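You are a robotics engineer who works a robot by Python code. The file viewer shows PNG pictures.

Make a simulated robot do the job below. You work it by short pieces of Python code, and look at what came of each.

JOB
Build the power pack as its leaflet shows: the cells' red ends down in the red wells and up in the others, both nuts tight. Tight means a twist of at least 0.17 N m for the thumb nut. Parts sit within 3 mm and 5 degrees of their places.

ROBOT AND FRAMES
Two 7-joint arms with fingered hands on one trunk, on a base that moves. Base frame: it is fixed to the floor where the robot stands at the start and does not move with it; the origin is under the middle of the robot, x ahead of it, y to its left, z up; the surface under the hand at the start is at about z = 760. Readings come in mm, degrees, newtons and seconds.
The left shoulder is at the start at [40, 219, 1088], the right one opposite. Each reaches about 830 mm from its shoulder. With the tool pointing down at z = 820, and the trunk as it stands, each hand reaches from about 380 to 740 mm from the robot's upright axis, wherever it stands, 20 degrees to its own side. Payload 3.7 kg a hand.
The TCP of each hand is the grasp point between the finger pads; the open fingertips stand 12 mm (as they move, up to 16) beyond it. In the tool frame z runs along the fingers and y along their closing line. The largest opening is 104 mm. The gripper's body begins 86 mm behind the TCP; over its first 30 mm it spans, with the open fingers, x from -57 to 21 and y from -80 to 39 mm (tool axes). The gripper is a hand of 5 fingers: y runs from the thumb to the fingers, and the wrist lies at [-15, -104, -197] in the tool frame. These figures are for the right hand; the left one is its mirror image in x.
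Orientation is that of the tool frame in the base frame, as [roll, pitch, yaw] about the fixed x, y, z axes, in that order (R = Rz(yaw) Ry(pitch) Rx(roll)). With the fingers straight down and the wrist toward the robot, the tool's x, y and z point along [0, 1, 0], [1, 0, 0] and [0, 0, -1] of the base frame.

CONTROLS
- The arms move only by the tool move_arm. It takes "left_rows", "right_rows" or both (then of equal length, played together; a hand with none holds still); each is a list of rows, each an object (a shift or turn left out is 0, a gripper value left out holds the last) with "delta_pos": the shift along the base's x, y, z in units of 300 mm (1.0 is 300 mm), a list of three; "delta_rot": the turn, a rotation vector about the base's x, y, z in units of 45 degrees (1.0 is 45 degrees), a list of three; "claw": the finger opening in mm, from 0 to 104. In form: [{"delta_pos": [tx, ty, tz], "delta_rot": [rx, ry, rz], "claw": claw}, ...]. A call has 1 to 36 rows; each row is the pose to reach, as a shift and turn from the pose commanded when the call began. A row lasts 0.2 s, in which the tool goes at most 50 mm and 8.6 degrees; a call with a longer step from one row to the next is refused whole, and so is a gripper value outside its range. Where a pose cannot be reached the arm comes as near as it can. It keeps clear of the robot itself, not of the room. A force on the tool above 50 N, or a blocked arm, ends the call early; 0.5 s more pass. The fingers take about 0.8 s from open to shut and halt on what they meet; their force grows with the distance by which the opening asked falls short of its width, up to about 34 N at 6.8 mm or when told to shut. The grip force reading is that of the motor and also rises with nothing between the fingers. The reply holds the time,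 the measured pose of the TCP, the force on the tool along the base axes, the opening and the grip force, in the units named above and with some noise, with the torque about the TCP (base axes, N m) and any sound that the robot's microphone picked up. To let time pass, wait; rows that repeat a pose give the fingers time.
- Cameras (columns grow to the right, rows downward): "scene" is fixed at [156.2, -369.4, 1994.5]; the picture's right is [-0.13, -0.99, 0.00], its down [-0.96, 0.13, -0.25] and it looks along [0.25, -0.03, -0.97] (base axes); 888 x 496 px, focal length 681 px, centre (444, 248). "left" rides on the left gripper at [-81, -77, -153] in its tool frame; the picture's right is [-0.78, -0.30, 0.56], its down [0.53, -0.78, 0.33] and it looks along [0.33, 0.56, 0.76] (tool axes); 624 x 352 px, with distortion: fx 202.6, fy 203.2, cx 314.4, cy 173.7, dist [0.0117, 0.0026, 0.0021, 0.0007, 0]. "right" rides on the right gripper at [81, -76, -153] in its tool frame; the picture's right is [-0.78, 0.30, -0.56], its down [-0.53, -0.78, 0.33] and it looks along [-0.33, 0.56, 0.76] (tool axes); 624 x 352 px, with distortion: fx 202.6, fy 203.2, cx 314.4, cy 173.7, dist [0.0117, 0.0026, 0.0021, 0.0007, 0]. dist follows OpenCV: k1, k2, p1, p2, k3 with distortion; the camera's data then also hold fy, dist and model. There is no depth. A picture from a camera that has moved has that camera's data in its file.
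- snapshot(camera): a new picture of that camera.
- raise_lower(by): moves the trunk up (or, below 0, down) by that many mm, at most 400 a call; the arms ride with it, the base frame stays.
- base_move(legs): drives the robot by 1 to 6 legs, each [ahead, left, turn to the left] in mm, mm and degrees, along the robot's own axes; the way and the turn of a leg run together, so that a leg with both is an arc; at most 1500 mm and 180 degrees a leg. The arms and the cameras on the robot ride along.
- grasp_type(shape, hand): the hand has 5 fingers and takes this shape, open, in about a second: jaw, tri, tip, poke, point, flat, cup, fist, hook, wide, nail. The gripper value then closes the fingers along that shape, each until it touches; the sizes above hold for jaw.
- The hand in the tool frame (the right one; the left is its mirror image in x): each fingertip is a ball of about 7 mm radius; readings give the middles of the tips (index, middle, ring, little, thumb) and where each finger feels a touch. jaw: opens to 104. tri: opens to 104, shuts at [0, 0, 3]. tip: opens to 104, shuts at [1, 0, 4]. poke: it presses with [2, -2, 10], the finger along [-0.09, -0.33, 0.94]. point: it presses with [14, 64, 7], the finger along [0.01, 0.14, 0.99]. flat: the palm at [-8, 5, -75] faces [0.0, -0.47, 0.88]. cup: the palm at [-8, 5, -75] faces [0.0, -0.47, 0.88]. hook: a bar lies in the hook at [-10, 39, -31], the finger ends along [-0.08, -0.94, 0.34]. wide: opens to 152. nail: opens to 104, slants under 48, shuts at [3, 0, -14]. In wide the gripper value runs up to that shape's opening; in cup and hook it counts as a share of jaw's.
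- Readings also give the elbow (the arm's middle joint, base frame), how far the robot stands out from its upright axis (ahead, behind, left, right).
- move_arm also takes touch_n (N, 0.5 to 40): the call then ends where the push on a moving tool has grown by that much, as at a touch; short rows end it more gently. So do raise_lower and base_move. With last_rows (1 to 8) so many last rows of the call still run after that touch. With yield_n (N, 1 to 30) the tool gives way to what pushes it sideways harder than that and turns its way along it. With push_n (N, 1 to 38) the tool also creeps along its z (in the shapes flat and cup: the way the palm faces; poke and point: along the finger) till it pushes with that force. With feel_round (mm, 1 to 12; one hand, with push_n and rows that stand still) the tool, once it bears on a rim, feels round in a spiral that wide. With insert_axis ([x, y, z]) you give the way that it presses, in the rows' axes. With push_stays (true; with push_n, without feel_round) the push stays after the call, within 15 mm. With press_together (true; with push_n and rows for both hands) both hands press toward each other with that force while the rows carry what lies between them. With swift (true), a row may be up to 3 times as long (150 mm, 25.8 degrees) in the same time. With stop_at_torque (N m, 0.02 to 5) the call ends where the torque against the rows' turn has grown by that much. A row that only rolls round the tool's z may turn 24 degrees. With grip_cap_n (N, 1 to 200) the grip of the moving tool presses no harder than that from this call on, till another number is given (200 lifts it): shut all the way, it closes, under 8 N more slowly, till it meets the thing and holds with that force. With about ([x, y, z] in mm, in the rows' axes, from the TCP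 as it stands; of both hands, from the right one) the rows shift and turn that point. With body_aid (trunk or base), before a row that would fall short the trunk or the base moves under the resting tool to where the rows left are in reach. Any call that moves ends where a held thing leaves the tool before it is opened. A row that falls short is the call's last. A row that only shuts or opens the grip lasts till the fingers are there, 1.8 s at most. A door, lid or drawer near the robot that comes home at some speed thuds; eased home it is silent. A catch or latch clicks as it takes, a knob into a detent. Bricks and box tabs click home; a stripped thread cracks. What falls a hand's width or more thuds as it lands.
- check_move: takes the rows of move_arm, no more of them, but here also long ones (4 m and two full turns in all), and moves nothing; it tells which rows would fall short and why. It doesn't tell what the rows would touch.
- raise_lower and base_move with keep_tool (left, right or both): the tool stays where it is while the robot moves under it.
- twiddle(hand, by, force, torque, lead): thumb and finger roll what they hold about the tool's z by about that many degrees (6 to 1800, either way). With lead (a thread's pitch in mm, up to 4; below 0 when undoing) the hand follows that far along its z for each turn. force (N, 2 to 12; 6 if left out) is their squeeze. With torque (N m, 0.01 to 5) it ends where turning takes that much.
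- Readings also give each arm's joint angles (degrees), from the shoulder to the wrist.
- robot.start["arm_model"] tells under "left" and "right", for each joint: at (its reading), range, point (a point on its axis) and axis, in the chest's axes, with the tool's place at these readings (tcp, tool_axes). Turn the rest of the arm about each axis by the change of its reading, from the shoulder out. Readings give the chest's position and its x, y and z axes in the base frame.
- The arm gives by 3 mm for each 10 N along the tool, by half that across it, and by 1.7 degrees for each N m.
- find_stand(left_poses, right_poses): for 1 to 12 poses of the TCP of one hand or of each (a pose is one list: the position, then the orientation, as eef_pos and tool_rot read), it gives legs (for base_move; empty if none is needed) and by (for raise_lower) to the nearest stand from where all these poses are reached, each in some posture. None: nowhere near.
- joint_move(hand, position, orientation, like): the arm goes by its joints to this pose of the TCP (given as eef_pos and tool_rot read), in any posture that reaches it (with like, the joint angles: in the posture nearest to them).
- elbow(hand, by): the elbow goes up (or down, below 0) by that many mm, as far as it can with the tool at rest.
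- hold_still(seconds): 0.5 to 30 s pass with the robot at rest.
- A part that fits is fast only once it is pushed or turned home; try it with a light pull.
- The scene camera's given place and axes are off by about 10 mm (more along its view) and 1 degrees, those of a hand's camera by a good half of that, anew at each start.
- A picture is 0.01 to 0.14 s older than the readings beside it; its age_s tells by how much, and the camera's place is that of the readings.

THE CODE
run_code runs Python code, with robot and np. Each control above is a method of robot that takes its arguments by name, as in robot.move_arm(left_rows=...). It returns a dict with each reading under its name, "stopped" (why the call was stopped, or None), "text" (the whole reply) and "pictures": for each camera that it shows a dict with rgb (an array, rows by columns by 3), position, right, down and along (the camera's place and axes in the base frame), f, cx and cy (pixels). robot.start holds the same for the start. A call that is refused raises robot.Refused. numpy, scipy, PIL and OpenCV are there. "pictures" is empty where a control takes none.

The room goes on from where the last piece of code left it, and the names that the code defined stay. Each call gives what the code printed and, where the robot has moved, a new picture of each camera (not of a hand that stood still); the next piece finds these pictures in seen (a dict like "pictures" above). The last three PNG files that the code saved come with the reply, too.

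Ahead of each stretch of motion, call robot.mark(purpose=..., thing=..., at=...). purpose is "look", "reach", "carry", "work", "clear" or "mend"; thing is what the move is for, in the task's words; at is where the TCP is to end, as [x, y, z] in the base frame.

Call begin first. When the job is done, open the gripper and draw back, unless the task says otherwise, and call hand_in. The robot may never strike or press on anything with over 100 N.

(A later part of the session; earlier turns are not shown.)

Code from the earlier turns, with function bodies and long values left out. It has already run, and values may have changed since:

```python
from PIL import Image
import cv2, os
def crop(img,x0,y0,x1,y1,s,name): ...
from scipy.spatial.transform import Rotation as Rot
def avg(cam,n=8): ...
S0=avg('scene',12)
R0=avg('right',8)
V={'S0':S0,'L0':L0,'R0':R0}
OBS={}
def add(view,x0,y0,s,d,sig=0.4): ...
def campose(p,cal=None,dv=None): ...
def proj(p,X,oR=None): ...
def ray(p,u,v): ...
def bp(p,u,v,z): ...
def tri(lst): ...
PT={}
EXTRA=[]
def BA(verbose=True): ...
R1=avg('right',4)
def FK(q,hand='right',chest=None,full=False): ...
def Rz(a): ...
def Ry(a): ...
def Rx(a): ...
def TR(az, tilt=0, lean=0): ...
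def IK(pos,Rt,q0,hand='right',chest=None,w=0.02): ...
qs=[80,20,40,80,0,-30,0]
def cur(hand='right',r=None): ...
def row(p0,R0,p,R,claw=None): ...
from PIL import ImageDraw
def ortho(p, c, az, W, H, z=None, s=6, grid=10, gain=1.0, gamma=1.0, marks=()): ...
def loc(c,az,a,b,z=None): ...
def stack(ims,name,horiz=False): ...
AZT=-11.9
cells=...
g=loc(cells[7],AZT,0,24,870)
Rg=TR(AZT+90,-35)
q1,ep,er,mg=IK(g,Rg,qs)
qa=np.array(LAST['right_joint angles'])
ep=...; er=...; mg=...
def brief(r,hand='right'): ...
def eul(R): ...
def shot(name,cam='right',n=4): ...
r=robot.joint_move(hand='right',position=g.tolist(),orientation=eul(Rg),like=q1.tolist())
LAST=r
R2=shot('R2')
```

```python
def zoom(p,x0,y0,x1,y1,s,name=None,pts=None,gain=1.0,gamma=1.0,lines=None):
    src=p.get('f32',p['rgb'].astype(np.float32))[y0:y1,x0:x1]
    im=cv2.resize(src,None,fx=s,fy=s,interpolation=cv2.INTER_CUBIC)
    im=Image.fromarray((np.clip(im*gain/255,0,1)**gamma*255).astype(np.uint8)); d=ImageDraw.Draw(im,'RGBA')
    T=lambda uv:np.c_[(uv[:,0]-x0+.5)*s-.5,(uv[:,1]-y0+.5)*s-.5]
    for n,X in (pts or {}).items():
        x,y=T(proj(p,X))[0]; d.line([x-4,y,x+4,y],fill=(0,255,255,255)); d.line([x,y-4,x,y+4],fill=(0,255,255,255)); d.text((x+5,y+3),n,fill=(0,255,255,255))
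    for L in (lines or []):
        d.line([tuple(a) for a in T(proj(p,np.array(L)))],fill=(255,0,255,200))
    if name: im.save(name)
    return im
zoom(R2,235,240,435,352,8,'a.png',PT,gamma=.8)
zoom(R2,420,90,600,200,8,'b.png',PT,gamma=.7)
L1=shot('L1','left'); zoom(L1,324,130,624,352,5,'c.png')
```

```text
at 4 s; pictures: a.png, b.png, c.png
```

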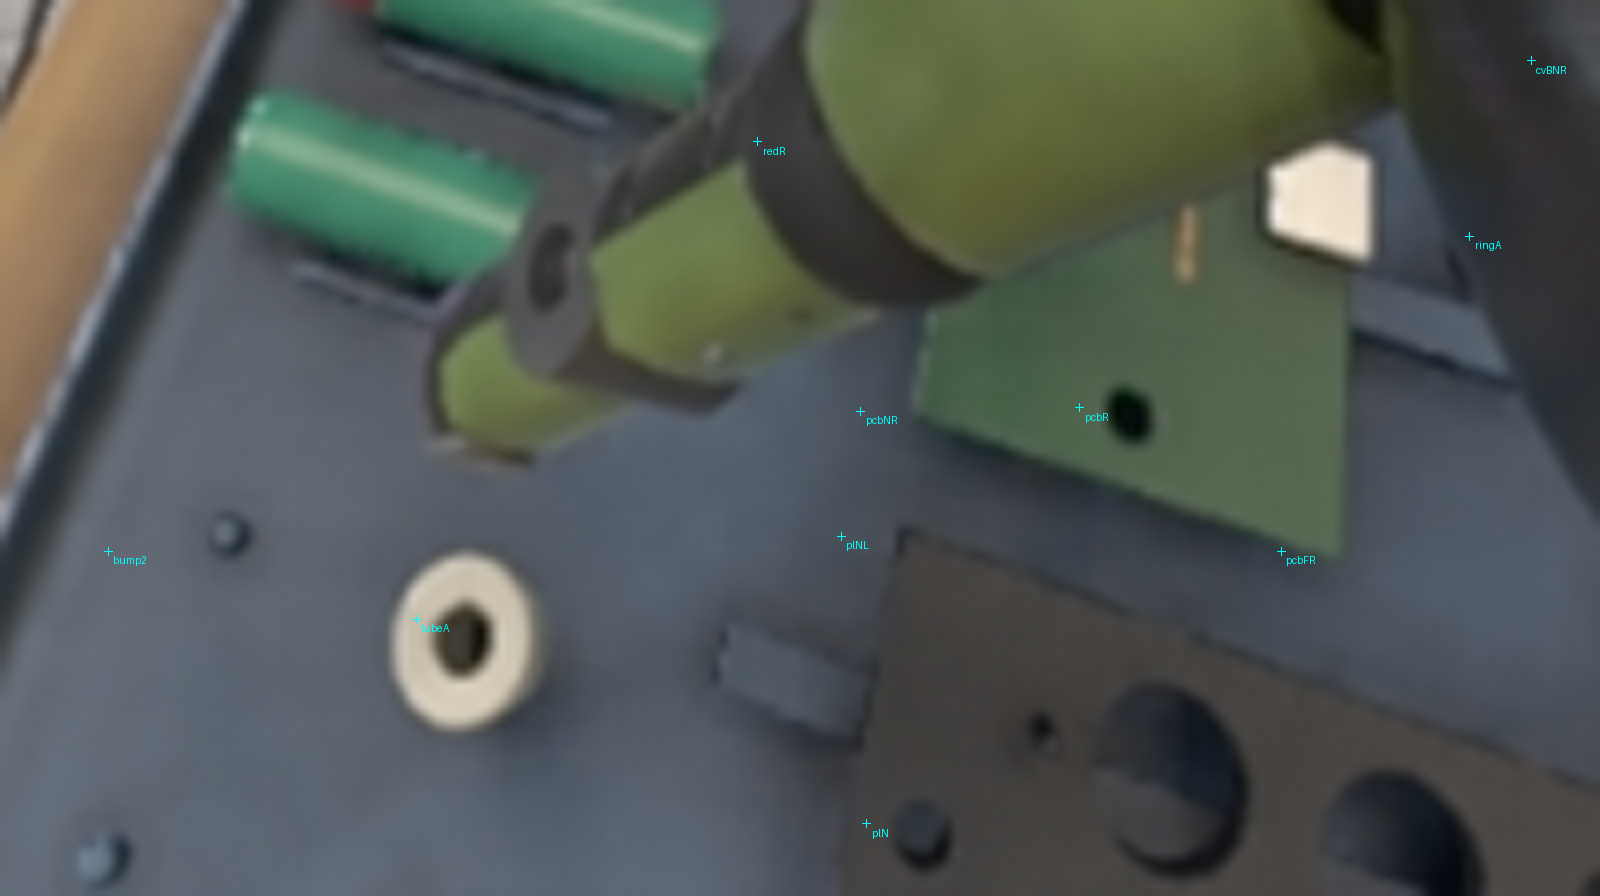

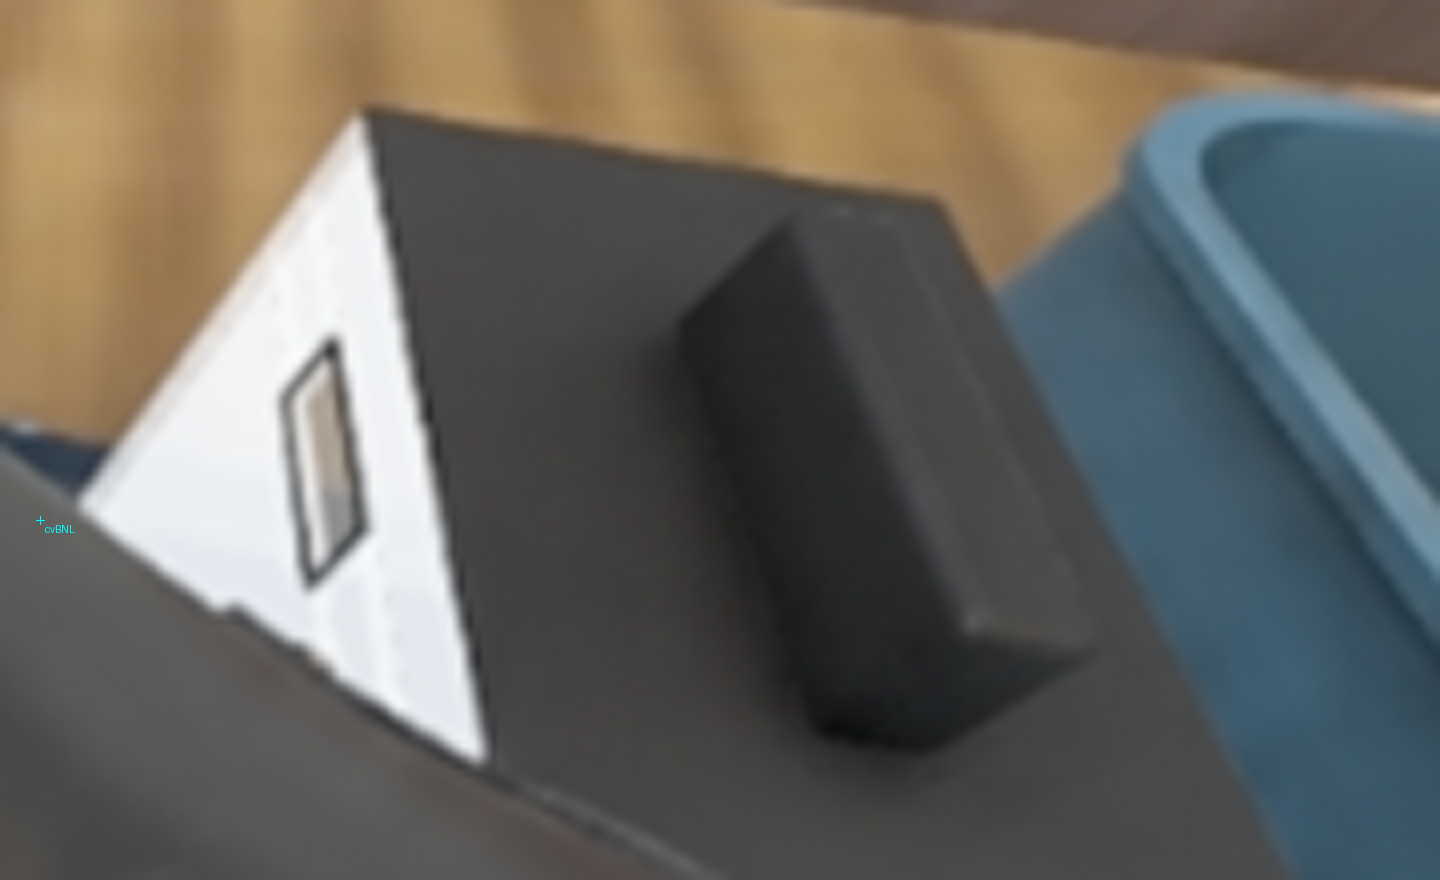

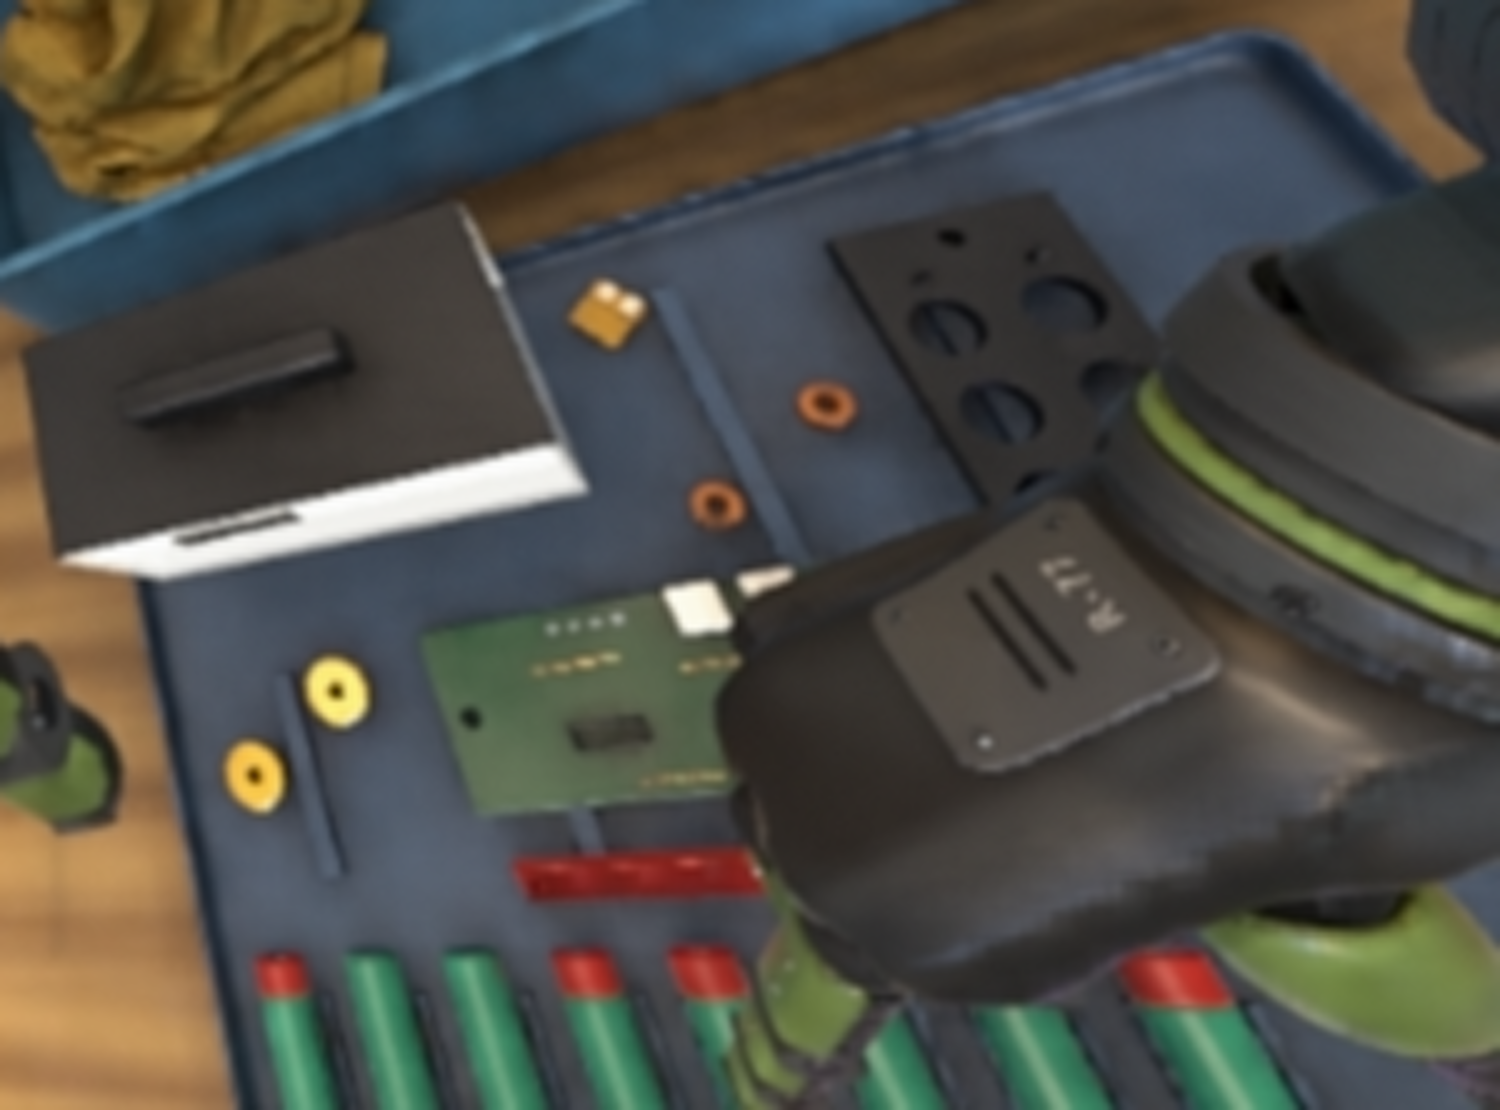

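```python
add('R2',235,240,8,dict(pcbR=(1129,414),pcbNR=(915,412),pcbFR=(1340,556),tubeA=(463,640),plN=(923,835),plNL=(903,527),bump2=(229,535),bump3=(103,858)))
add('R2',420,90,8,dict(cvTNL=(366,106),cvTFL=(941,200)),0.5)
add('L0',320,130,5,dict(cvTFL=(44,350)),0.5)
add('R0',0,0,5,dict(bump3=(848,1037),bump4=(930,1097)))
add('R2',0,0,3,dict(tabNL=(1013,186)),0.6)
def redblobs(p,minA=6):
    f=p['f32']; red=(f[...,0]-np.maximum(f[...,1],f[...,2]))/(f.sum(2)+30)
    m=(red>0.2).astype(np.uint8); n,lab,st,ce=cv2.connectedComponentsWithStats(m)
    return [(ce[i],st[i,4]) for i in range(1,n) if st[i,4]>=minA]
redfar={1:1,2:-1,3:-1,4:1,5:1,6:-1,7:-1,8:1}
for v in ('S0','R0','L0','R2'):
    bl=redblobs(V[v])
    for i in range(1,9):
        uv=proj(V[v],loc(cells[i],AZT,0,27*redfar[i]))[0]
        if v=='R2': uv=uv+[5,0]
        d=[np.linalg.norm(b[0]-uv) for b in bl]; j=int(np.argmin(d))
        if d[j]<4: OBS[(v,'band%d'%i)]=(*bl[j][0],0.7); print(v,i,(bl[j][0]-uv).round(1),bl[j][1])
def same_z(names,s=0.3):
    return lambda P:[(P[a][2]-P[names[0]][2])/s for a in names[1:] if a in P]
EXTRA[:]=[same_z(['nutA','nutB']),same_z(['ringA','ringB']),same_z(['tubeA','tubeB']),same_z(['cvTNR','cvTFR','cvTNL','cvTFL'],.6),same_z(['bump1','bump2','bump3']),same_z(['band1','band4','band5','band8'],.5),same_z(['band2','band3','band6','band7'],.5),
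  lambda P:(P['cvTNR']-P['cvBNR'])[:2]/.6,lambda P:(P['studL']-P['studLb'])[:2]/.8]
BA()
```

```text
S0 1 [ 0.3 -0.5] 50
S0 2 [0.1 0.4] 55
S0 3 [-0.2  0.4] 57
S0 4 [ 0.5 -0.4] 54
S0 5 [ 0.6 -0.3] 54
S0 6 [0.  0.6] 52
S0 7 [0.  0.8] 55
S0 8 [ 0.6 -0.2] 48
R0 1 [ 0.2 -0.3] 126
R0 3 [-2.   0.2] 145
R0 4 [0.8 0.5] 88
R0 5 [0.9 0.3] 75
R0 6 [-1.   0.8] 99
R0 7 [-1.2  0.7] 93
R0 8 [0.8 0.2] 58
L0 1 [-0.   0.6] 66
L0 4 [1.3 1.2] 103
L0 5 [1.4 1. ] 125
L0 8 [3.1 2.1] 202
R2 1 [-1.6 -1. ] 43
R2 2 [-3.1 -1.1] 41
R2 3 [-3.2 -0.8] 45
R2 4 [-1.6  0.2] 66
R2 5 [-1.5  0.2] 78
R2 6 [-3.2 -0.8] 73
R2 7 [-3.2 -0.3] 84
scene [-7.83  5.57  0.01 -0.15 -1.29  0.2 ] +- [5.37 5.22 7.62 0.23 0.24 0.23]
left [ 1.02 -3.46  0.1   0.14 -0.39 -0.17] +- [2.68 2.51 2.05 0.29 0.26 0.19]
right [-2.63 -2.04  1.6   0.04 -0.09  0.48] +- [1.7  2.64 1.92 0.18 0.22 0.19]
nutA [545.61  90.58 770.4 ] +- [2.67 2.55 4.83] 3
nutB [561.58  45.01 770.39] +- [2.68 2.3  4.84] 3
ringA [ 569.8  -106.11  771.25] +- [2.51 1.99 4.96] 3
ringB [ 584.53 -152.69  771.26] +- [2.57 2.12 4.96] 3
pcbL [537.41   4.35 768.27] +- [2.44 2.09 5.02] 3
pcbR [ 509.04 -134.43  767.91] +- [2.   1.8  4.94] 4
plF [ 615.05 -212.76  774.69] +- [2.8  2.46 5.11] 3
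plN [ 477.11 -183.04  774.77] +- [1.73 1.85 4.91] 4
redL [485.88  13.3  766.33] +- [2.1  1.97 4.94] 3
redR [ 460.62 -101.78  767.46] +- [1.73 1.62 4.93] 3
bluF [ 559.54 -271.95  765.58] +- [2.33 2.62 5.1 ] 3
bluN [ 445.36 -245.74  765.  ] +- [2.84 2.16 9.61] 2
tubeA [ 420.45 -168.47  815.9 ] +- [1.39 1.57 4.67] 3
tubeB [ 412.47 -203.54  815.9 ] +- [1.46 1.77 4.68] 2
cvTNR [591.45 -75.31 865.95] +- [2.64 1.93 4.2 ] 3
cvTFR [673.04 -93.29 865.86] +- [3.34 2.21 4.24] 3
cvBNR [591.45 -74.86 760.41] +- [2.67 2.01 5.12] 3
cvBNL [630.74  98.78 757.03] +- [3.42 2.98 5.23] 3
bump1 [ 404.99 -239.14  760.73] +- [1.42 2.   4.7 ] 2
bump2 [ 380.86 -159.6   760.74] +- [1.26 1.49 4.7 ] 3
pcbNL [509.9   18.36 766.52] +- [2.27 2.07 4.98] 3
pcbNR [ 477.65 -137.23  766.49] +- [1.78 1.71 4.95] 4
pcbFL [566.93   5.22 772.12] +- [2.69 2.21 5.07] 3
pcbFR [ 536.16 -149.07  767.92] +- [2.2  1.93 4.95] 4
plNL [ 475.01 -151.88  776.08] +- [1.87 1.75 5.62] 3
plNR [ 462.94 -209.54  767.97] +- [1.66 1.98 4.98] 3
plFL [ 629.63 -186.34  779.5 ] +- [2.95 2.39 5.1 ] 3
plFR [ 616.85 -242.94  769.29] +- [2.81 2.64 5.18] 3
cvTNL [629.18  94.42 866.06] +- [3.28 2.82 4.2 ] 2
studL [ 467.07 -447.65  854.48] +- [2.27 3.76 5.68] 2
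bsFL [ 513.93 -454.06  766.86] +- [3.05 4.05 7.65] 2
bsNL [ 434.87 -410.3   763.1 ] +- [2.45 3.51 8.08] 2
studLb [ 466.98 -447.67  763.67] +- [2.3  3.77 6.93] 2
bump3 [ 372.64 -194.9   760.73] +- [1.23 1.64 4.7 ] 2
cvTFL [712.13  76.08 866.02] +- [4.02 2.95 4.23] 2
band1 [484.65 110.64 771.29] +- [2.36 2.62 4.75] 4
band2 [423.31  88.06 772.52] +- [2.12 2.48 4.71] 2
band3 [415.82  55.1  772.5 ] +- [1.9  2.14 4.72] 3
band4 [462.32   9.84 771.26] +- [1.97 1.93 4.76] 4
band5 [455.17 -23.31 771.26] +- [1.86 1.77 4.76] 4
band6 [393.69 -45.2  772.54] +- [1.57 1.58 4.72] 3
band7 [386.21 -78.17 772.54] +- [1.47 1.48 4.72] 3
band8 [ 432.8  -123.06  771.31] +- [1.62 1.63 4.77] 3
L0 rms 0.29 []
R0 rms 0.34 []
R2 rms 0.28 []
S0 rms 0.31 []
at 4 s; pictures: none, as the robot has not moved
```

```python
from scipy.spatial.transform import Slerp
from scipy.interpolate import PchipInterpolator
def path(wps,hand='right',vmax=45.,wmax=7.8,ease=True,start=None,minrows=1):
    # wps: (pos,R,claw or None); smooth path through them, cut into rows
    p0,R0_=cur(hand) if start is None else start
    Ps=[p0]+[np.array(w[0],float) for w in wps]; Rs=[R0_]+[w[1] for w in wps]
    seg=[max(np.linalg.norm(Ps[i+1]-Ps[i])/vmax,np.degrees(Rot.from_matrix(Rs[i+1]@Rs[i].T).magnitude())/wmax,1e-3) for i in range(len(wps))]
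    T=np.r_[0,np.cumsum(seg)]
    fp=PchipInterpolator(T,np.array(Ps)) if len(wps)>1 else (lambda t:Ps[0]+np.outer(t/T[-1],Ps[1]-Ps[0]))
    fr=Slerp(T,Rot.from_matrix(np.array(Rs)))
    tt=np.linspace(0,T[-1],600); PP=fp(tt); RR=fr(tt)
    ds=np.maximum(np.linalg.norm(np.diff(PP,axis=0),axis=1)/vmax,np.degrees((RR[1:]*RR[:-1].inv()).magnitude())/wmax)+1e-9
    S=np.r_[0,np.cumsum(ds)]; L=S[-1]
    if ease and L>1.5:
        n=int(np.ceil(L+0.9)); st=np.ones(n); st[0]=.6; st[-1]=.45
        while st.sum()<L: st=np.insert(st,1,1.)
    else: st=np.ones(max(int(np.ceil(L-1e-6)),minrows))
    ts=np.clip(np.interp(np.cumsum(st)/st.sum()*L,S,tt),0,T[-1]); out=[]
    for t in ts:
        k=min(int(np.searchsorted(T,t-1e-9))-1,len(wps)-1); c=wps[max(k,0)][2] if len(wps[max(k,0)])>2 else None
        out.append((fp(np.array([t]))[0],fr(t).as_matrix(),c))
    return out
def torows(poses,hand='right'):
    p0,R0_=cur(hand); return [row(p0,R0_,*q) for q in poses]
def run(poses,hand='right',quiet=False,**kw):
    global LAST
    r=robot.move_arm(**{hand+'_rows':torows(poses,hand)},**kw); LAST=r
    if not quiet: brief(r,hand)
    return r
def go(wps,hand='right',vmax=45.,wmax=7.8,ease=True,hold=0,minrows=1,**kw):
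    ps=path(wps,hand,vmax,wmax,ease,minrows=minrows); ps+= [ps[-1]]*hold
    assert len(ps)<=36,len(ps)
    return run(ps,hand,**kw)
def chk(wps,hand='right'):
    t=robot.check_move(**{hand+'_rows':torows(path(wps,hand)[:36],hand)})['text']; print(t.split('\n')[0]); return t
AZT=np.degrees(np.arctan2(*(PT['band1']-PT['band8'])[[1,0]]))-90; print(AZT)
ZC=770.
def cellc(i):
    return loc(PT['band%d'%i],AZT,0,-27*redfar[i],ZC)
for i in range(1,9): print(i,cellc(i))
g=loc(cellc(7),AZT,0,24,ZC+38); Rg=TR(AZT+90,-35)
robot.mark(purpose="reach",thing="cell 7",at=g.tolist())
r=go([(g,Rg,23)],vmax=18)
R3=shot('R3'); zoom(R3,230,130,430,352,6,'a.png',PT,gamma=.8)
L2=shot('L2','left'); zoom(L2,424,220,624,352,7,'b.png')
```

```text
-12.507978289753439
1 [458.29 116.49 770.  ]
2 [449.67  82.21 770.  ]
3 [442.18  49.25 770.  ]
4 [435.96  15.68 770.  ]
5 [428.81 -17.46 770.  ]
6 [420.05 -51.05 770.  ]
7 [412.57 -84.01 770.  ]
8 [ 406.44 -117.21  770.  ]
t 6.0 stopped: None | pos [435.5, -90.0, 807.2] rot [-179.8, -34.9, 167.5] F [0.3, -0.6, -0.8] T [0.0, 0.0, 0.0] w 21.8 gf 0.2
  q [61.2, 32.9, -64.4, 75.1, 112.7, -82.6, -31.7] tips [0.5, 18.2, 4.3] [0.7, -19.1, 2.7] chest [4.0, -0.7, 1086.9]
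  >> right joints allow a turn about the tool's z of: [190.0, -50.0]
at 6 s; pictures: scene, right, a.png, b.png
```

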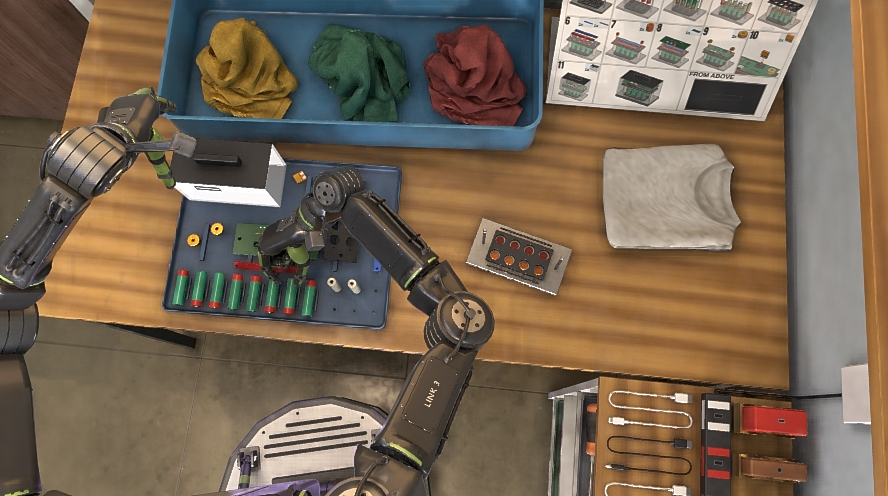

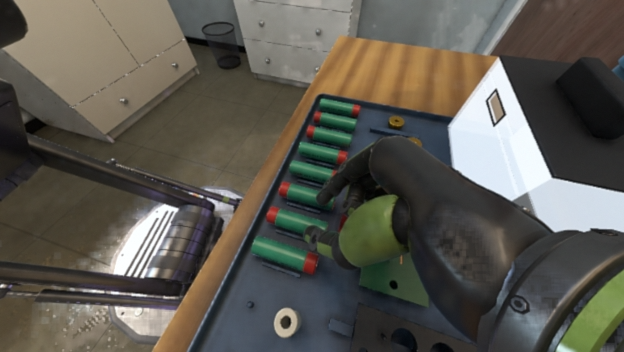

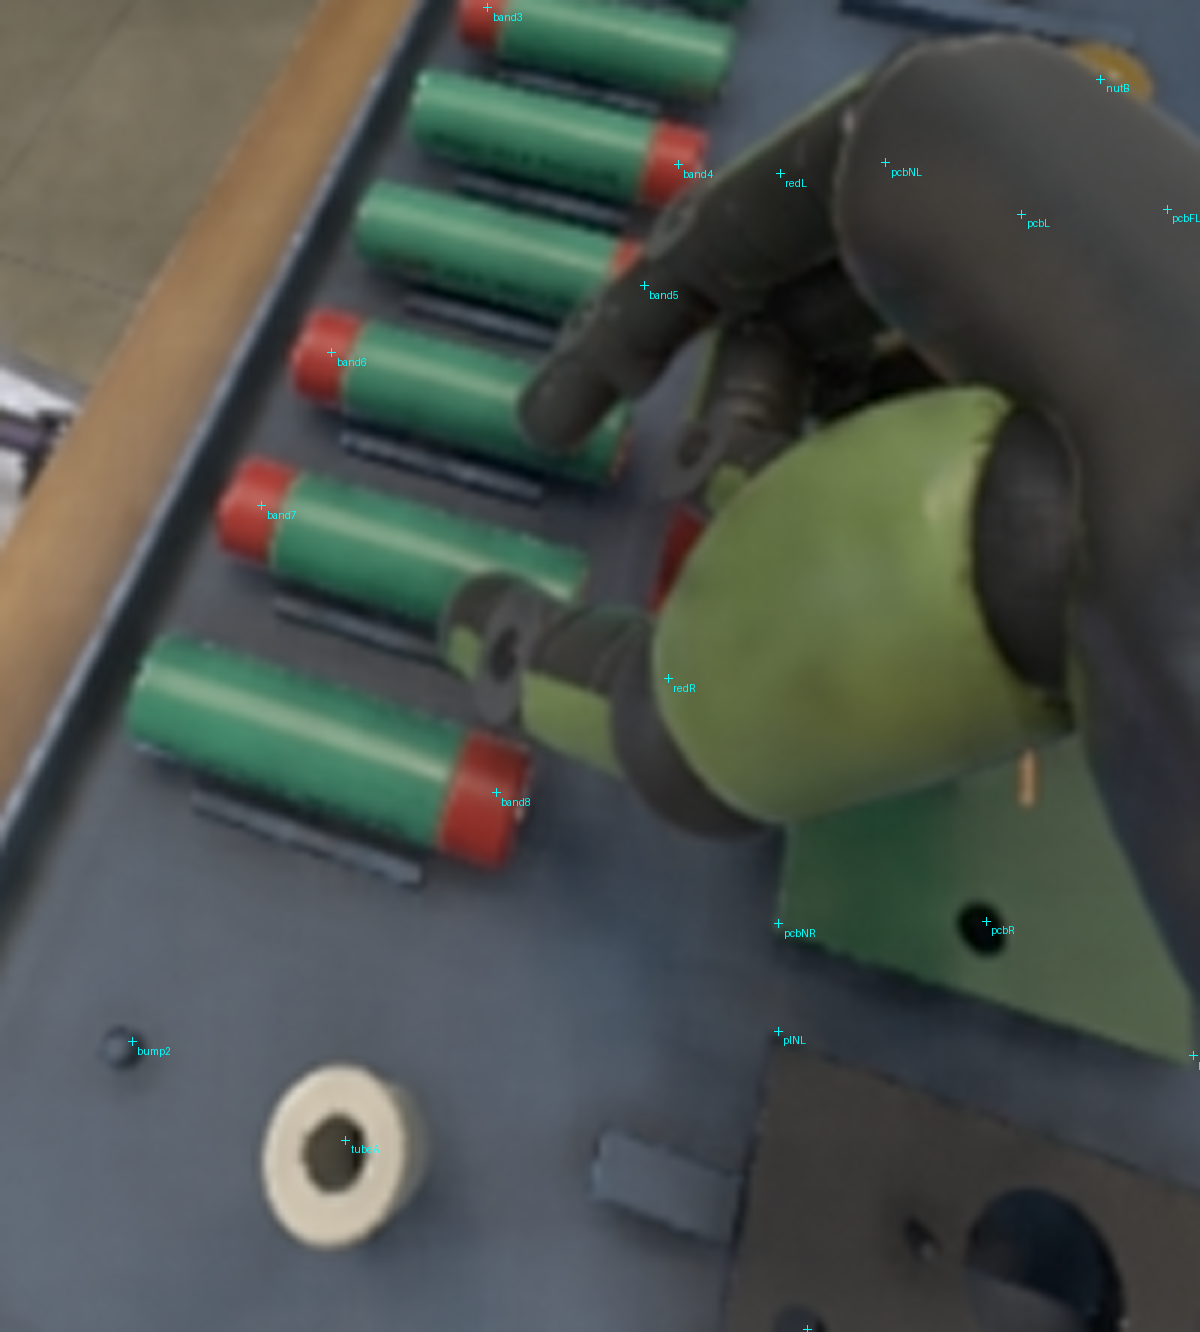

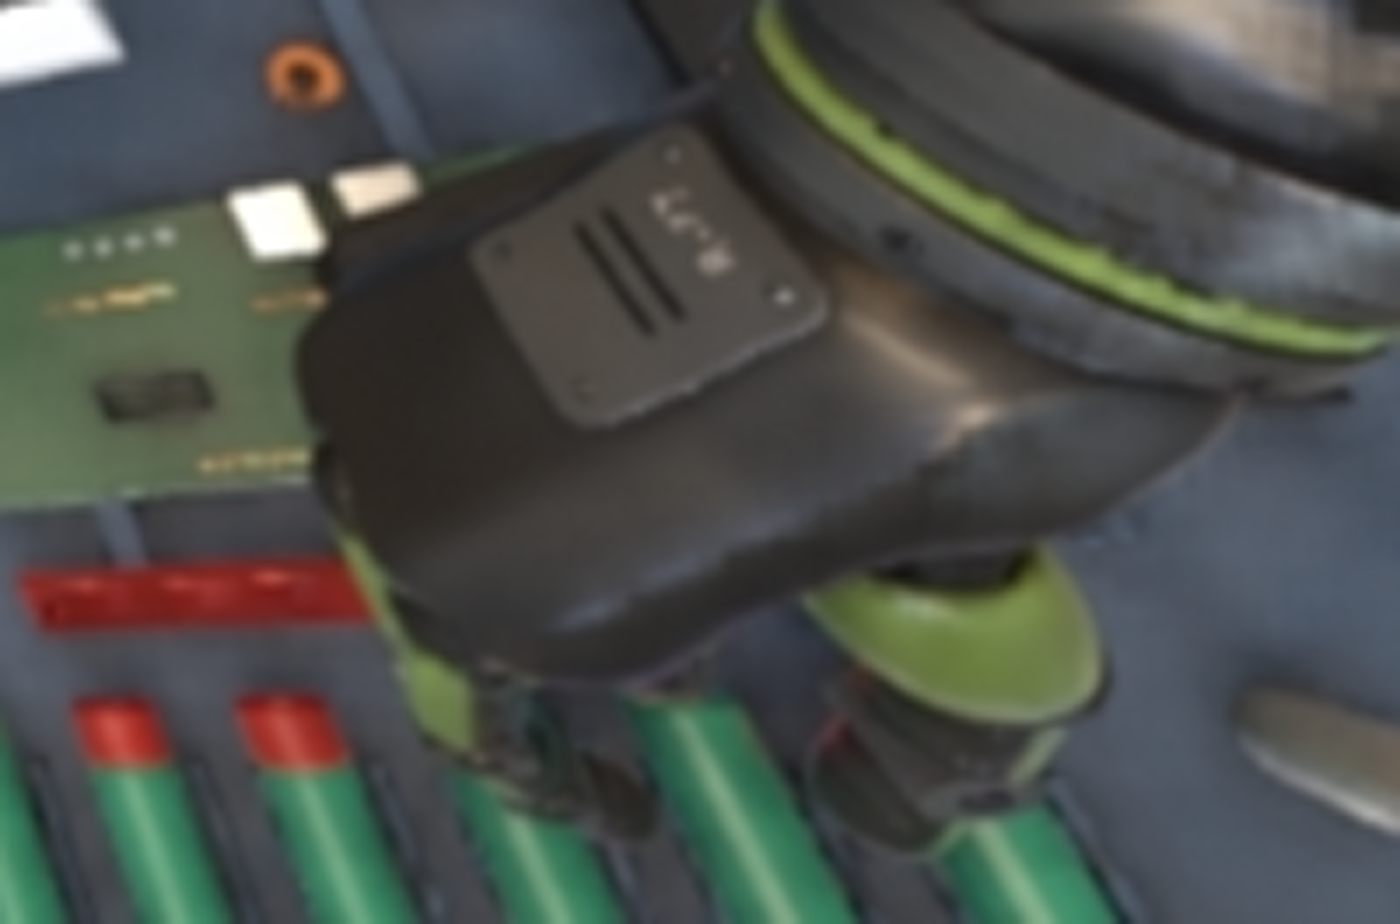

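```python
add('R3',230,130,6,dict(pcbR=(982,929),pcbNR=(777,937),tubeA=(335,1154),bump2=(121,1047),plNL=(775,1043),pcbFR=(1192,1065)))
add('R3',0,0,1,dict(nutA=(396.5,121),cvTNL=(498.5,56),tabNL=(339,35.5)),0.7)
bl=redblobs(R3)
for i in (1,2,3,4,6,7,8):
    uv=proj(R3,PT['band%d'%i])[0]; d=[np.linalg.norm(b[0]-uv) for b in bl]; j=int(np.argmin(d)); OBS[('R3','band%d'%i)]=(*bl[j][0],0.9)
def Z2(x0,y0,s,X,Y): return x0+(X+.5)/s-.5,y0+(Y+.5)/s-.5
BA()
pt,Rt=R3['tool']
for n,a,b in [('itip',(555,410),(625,800)),('ttip',(490,615),(850,790)),('tIP',(505,655),(985,800))]:
    X=tri([(R3,*Z2(230,130,6,*a)),(L2,*Z2(424,220,7,*b))]); print(n,Rt.T@(X-pt))
def circ(p,X,r,n=24):
    o,R=campose(p); d=(X-o)/np.linalg.norm(X-o); u=np.cross(d,[0,0,1.]);u/=np.linalg.norm(u);w=np.cross(d,u)
    return [X+r*(np.cos(t)*u+np.sin(t)*w) for t in np.linspace(0,2*np.pi,n)]
tips=[pt+Rt@np.array(t) for t in LAST['right_fingertips']]
zoom(R3,280,160,380,270,12,'a.png',lines=[circ(R3,t,7) for t in tips],gamma=.6)
zoom(L2,470,290,590,352,12,'b.png',lines=[circ(L2,t,7) for t in tips],gamma=.6)
S1=shot('S1','scene'); zoom(S1,250,230,330,300,14,'c.png',lines=[circ(S1,t,7) for t in tips],gamma=.6)
```

```text
scene [-10.31   5.54   4.7   -0.17  -1.23   0.21] +- [5.01 5.18 5.96 0.23 0.24 0.22]
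left [ 1.54 -2.83 -0.17  0.11 -0.32 -0.21] +- [2.64 2.39 1.97 0.28 0.26 0.19]
right [-2.7  -3.46  1.52 -0.09 -0.1   0.46] +- [1.52 2.45 1.87 0.15 0.2  0.18]
nutA [544.34  88.68 773.04] +- [2.28 2.18 3.82] 4
nutB [560.16  43.42 773.02] +- [2.25 2.04 3.82] 3
ringA [ 568.42 -106.64  773.61] +- [2.05 1.92 4.01] 3
ringB [ 583.07 -152.94  773.61] +- [2.07 2.03 4.01] 3
pcbL [536.15   3.06 770.93] +- [2.07 1.93 4.1 ] 3
pcbR [ 507.95 -134.71  770.45] +- [1.69 1.72 3.91] 5
plF [ 613.46 -212.68  776.91] +- [2.23 2.28 4.2 ] 3
plN [ 476.27 -183.01  777.45] +- [1.5  1.72 3.95] 4
redL [484.94  11.96 769.13] +- [1.84 1.79 4.01] 3
redR [ 459.86 -102.33  770.15] +- [1.53 1.57 3.97] 3
bluF [ 558.23 -271.54  768.02] +- [1.9  2.33 4.14] 3
bluN [ 444.71 -245.38  767.41] +- [2.76 1.92 9.18] 2
tubeA [ 419.91 -168.48  818.55] +- [1.26 1.46 3.8 ] 4
tubeB [ 411.95 -203.4   818.55] +- [1.36 1.61 3.81] 2
cvTNR [590.11 -75.89 867.3 ] +- [2.14 1.86 3.5 ] 3
cvTFR [671.3  -93.78 867.24] +- [2.63 2.13 3.54] 3
cvBNR [590.05 -75.5  762.51] +- [2.17 1.94 4.19] 3
cvBNL [628.96  96.89 759.43] +- [2.84 2.65 4.3 ] 3
bump1 [ 404.43 -238.83  763.74] +- [1.35 1.76 3.79] 2
bump2 [ 380.41 -159.56  763.76] +- [1.2  1.38 3.78] 4
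pcbNL [508.81  16.97 769.28] +- [1.96 1.88 4.05] 3
pcbNR [ 476.98 -137.82  769.04] +- [1.53 1.63 3.95] 5
pcbFL [565.52   3.95 774.64] +- [2.25 2.04 4.17] 3
pcbFR [ 534.96 -149.3   770.66] +- [1.81 1.83 3.88] 5
plNL [ 474.31 -152.2   778.57] +- [1.63 1.65 4.76] 4
plNR [ 462.17 -209.46  770.57] +- [1.46 1.81 4.01] 3
plFL [ 627.97 -186.4   781.63] +- [2.34 2.25 4.21] 3
plFR [ 615.25 -242.7   771.55] +- [2.24 2.41 4.26] 3
cvTNL [627.24  93.09 867.32] +- [2.7  2.44 3.47] 3
studL [ 466.11 -446.04  856.98] +- [2.12 3.05 5.1 ] 2
bsFL [ 512.68 -452.51  769.68] +- [2.83 3.36 6.97] 2
bsNL [ 434.09 -408.97  766.05] +- [2.36 2.92 7.45] 2
studLb [ 466.01 -446.09  766.62] +- [2.14 3.06 6.18] 2
bump3 [ 372.46 -194.77  763.72] +- [1.21 1.47 3.79] 2
cvTFL [709.72  74.75 867.32] +- [3.2  2.64 3.55] 2
tabNL [454.81 402.85 767.63] +- [ 3.23 21.5   9.81] 2
band1 [483.68 108.6  774.04] +- [2.1  2.21 3.79] 5
band2 [422.64  85.71 775.94] +- [1.93 2.11 3.72] 3
band3 [415.15  53.1  775.91] +- [1.74 1.82 3.73] 4
band4 [461.43   8.61 774.05] +- [1.76 1.75 3.8 ] 5
band5 [454.44 -24.4  774.02] +- [1.68 1.65 3.81] 4
band6 [393.15 -46.32 775.97] +- [1.45 1.46 3.73] 4
band7 [385.69 -78.99 775.98] +- [1.37 1.39 3.73] 4
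band8 [ 432.03 -123.61  774.02] +- [1.44 1.52 3.81] 4
L0 rms 0.29 []
R0 rms 0.34 []
R2 rms 0.38 []
R3 rms 0.42 []
S0 rms 0.32 []
itip [ 1.02 17.94 -0.19]
ttip [ -3.6  -14.07   6.79]
tIP [  6.77 -26.74 -17.2 ]
at 6 s; pictures: a.png, b.png, c.png
```

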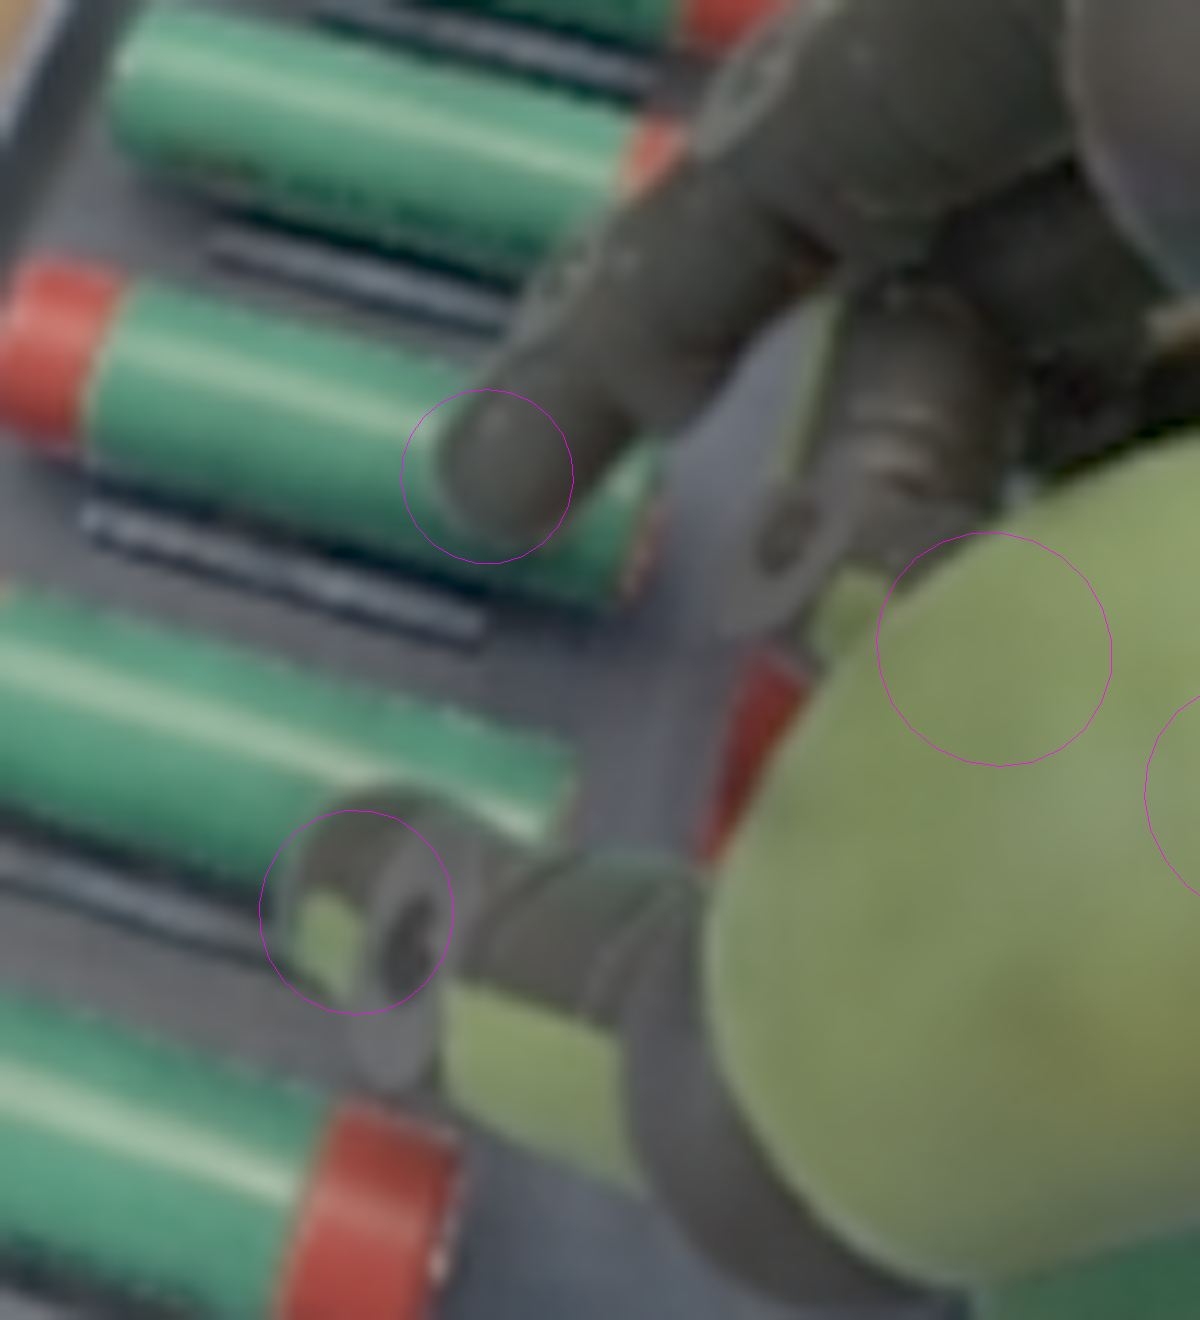

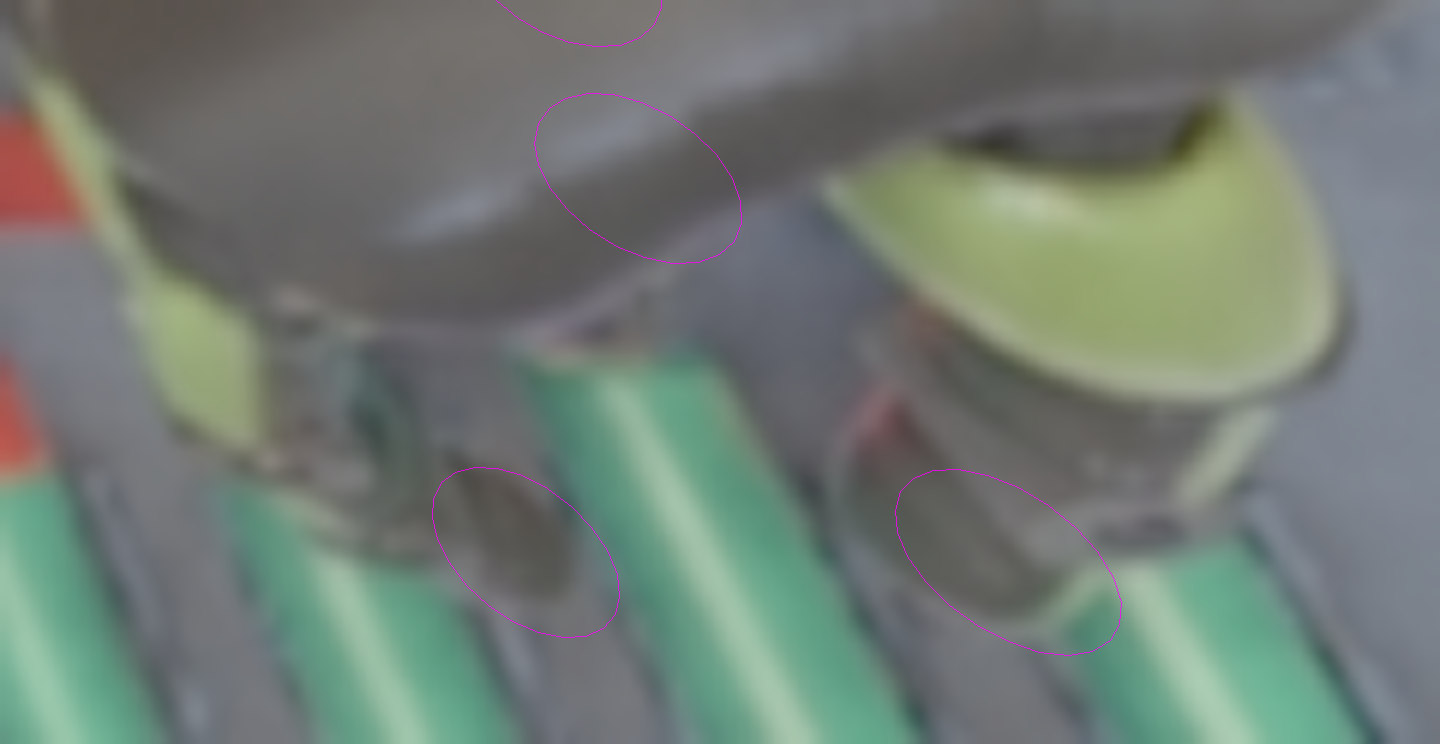

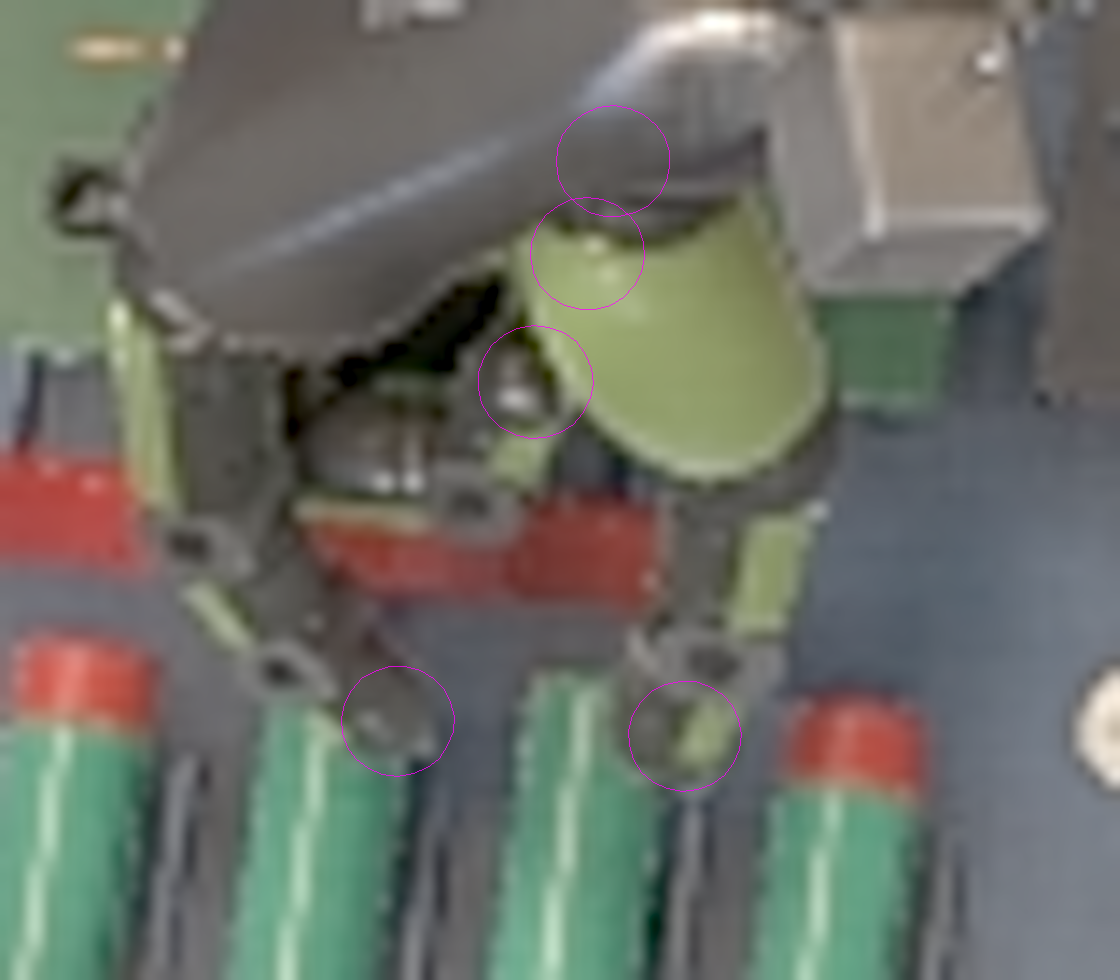

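```python
for n,ob in dict(DIP=[(S1,250,230,14,275,668),(R3,280,160,12,550,290)],PIP=[(S1,250,230,14,188,545),(R3,280,160,12,748,85),(L2,470,290,12,375,430)],IP=[(S1,250,230,14,712,662),(R3,280,160,12,410,940),(L2,470,290,12,1160,530)],
   mDIP=[(S1,250,230,14,465,503),(R3,280,160,12,788,538)],itip=[(S1,250,230,14,395,725),(R3,280,160,12,500,478),(L2,470,290,12,530,545)]).items():
    l=[(o[0],*Z2(*o[1:])) for o in ob]; X=tri(l); print(n,Rt.T@(X-pt),[ (proj(p,X)[0]-[u,v]).round(1) for p,u,v in l])
    # with the known side face x=+7
    print('   on x=7:',[ (lambda o,d:(o+d*(7-o[0])/d[0]).round(1))(Rt.T@(ray(p,u,v)[0]-pt),Rt.T@ray(p,u,v)[1]) for p,u,v in l])
zoom(S1,225,190,365,325,10,'a.png',gamma=.6)
```

```text
DIP [ 5.41 30.32 -7.04] [array([0.4, 0.5]), array([ 1.1, -0.7])]
   on x=7: [array([ 7. , 30.2, -9.8]), array([ 7. , 28. , -8.4])]
PIP [ 13.05  30.48 -39.21] [array([ 2.7, -1.2]), array([ 0.9, -0.4]), array([-2.3,  3.5])]
   on x=7: [array([  7. ,  38.4, -30. ]), array([  7. ,  39.6, -28.3]), array([  7. ,  26.6, -34. ])]
IP [  8.24 -27.29 -19.21] [array([ 0.2, -0.4]), array([-0.1,  0.5]), array([-0.3,  0.9])]
   on x=7: [array([  7. , -26.3, -16.9]), array([  7. , -26.1, -17. ]), array([  7. , -28.2, -18.3])]
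mDIP [ -5.02   6.66 -29.61] [array([-0., -0.]), array([-0.1,  0.1])]
   on x=7: [array([  7. ,   2. , -40.9]), array([  7. ,  -4.3, -46.2])]
itip [ 0.2  18.09  4.11] [array([ 0.3, -0.5]), array([-0.8,  0.1]), array([-0.6,  0.2])]
   on x=7: [array([ 7. , 16. , -1.4]), array([ 7. , 10.3, -9.9]), array([  7.,  18., -12.])]
at 6 s; pictures: a.png
```

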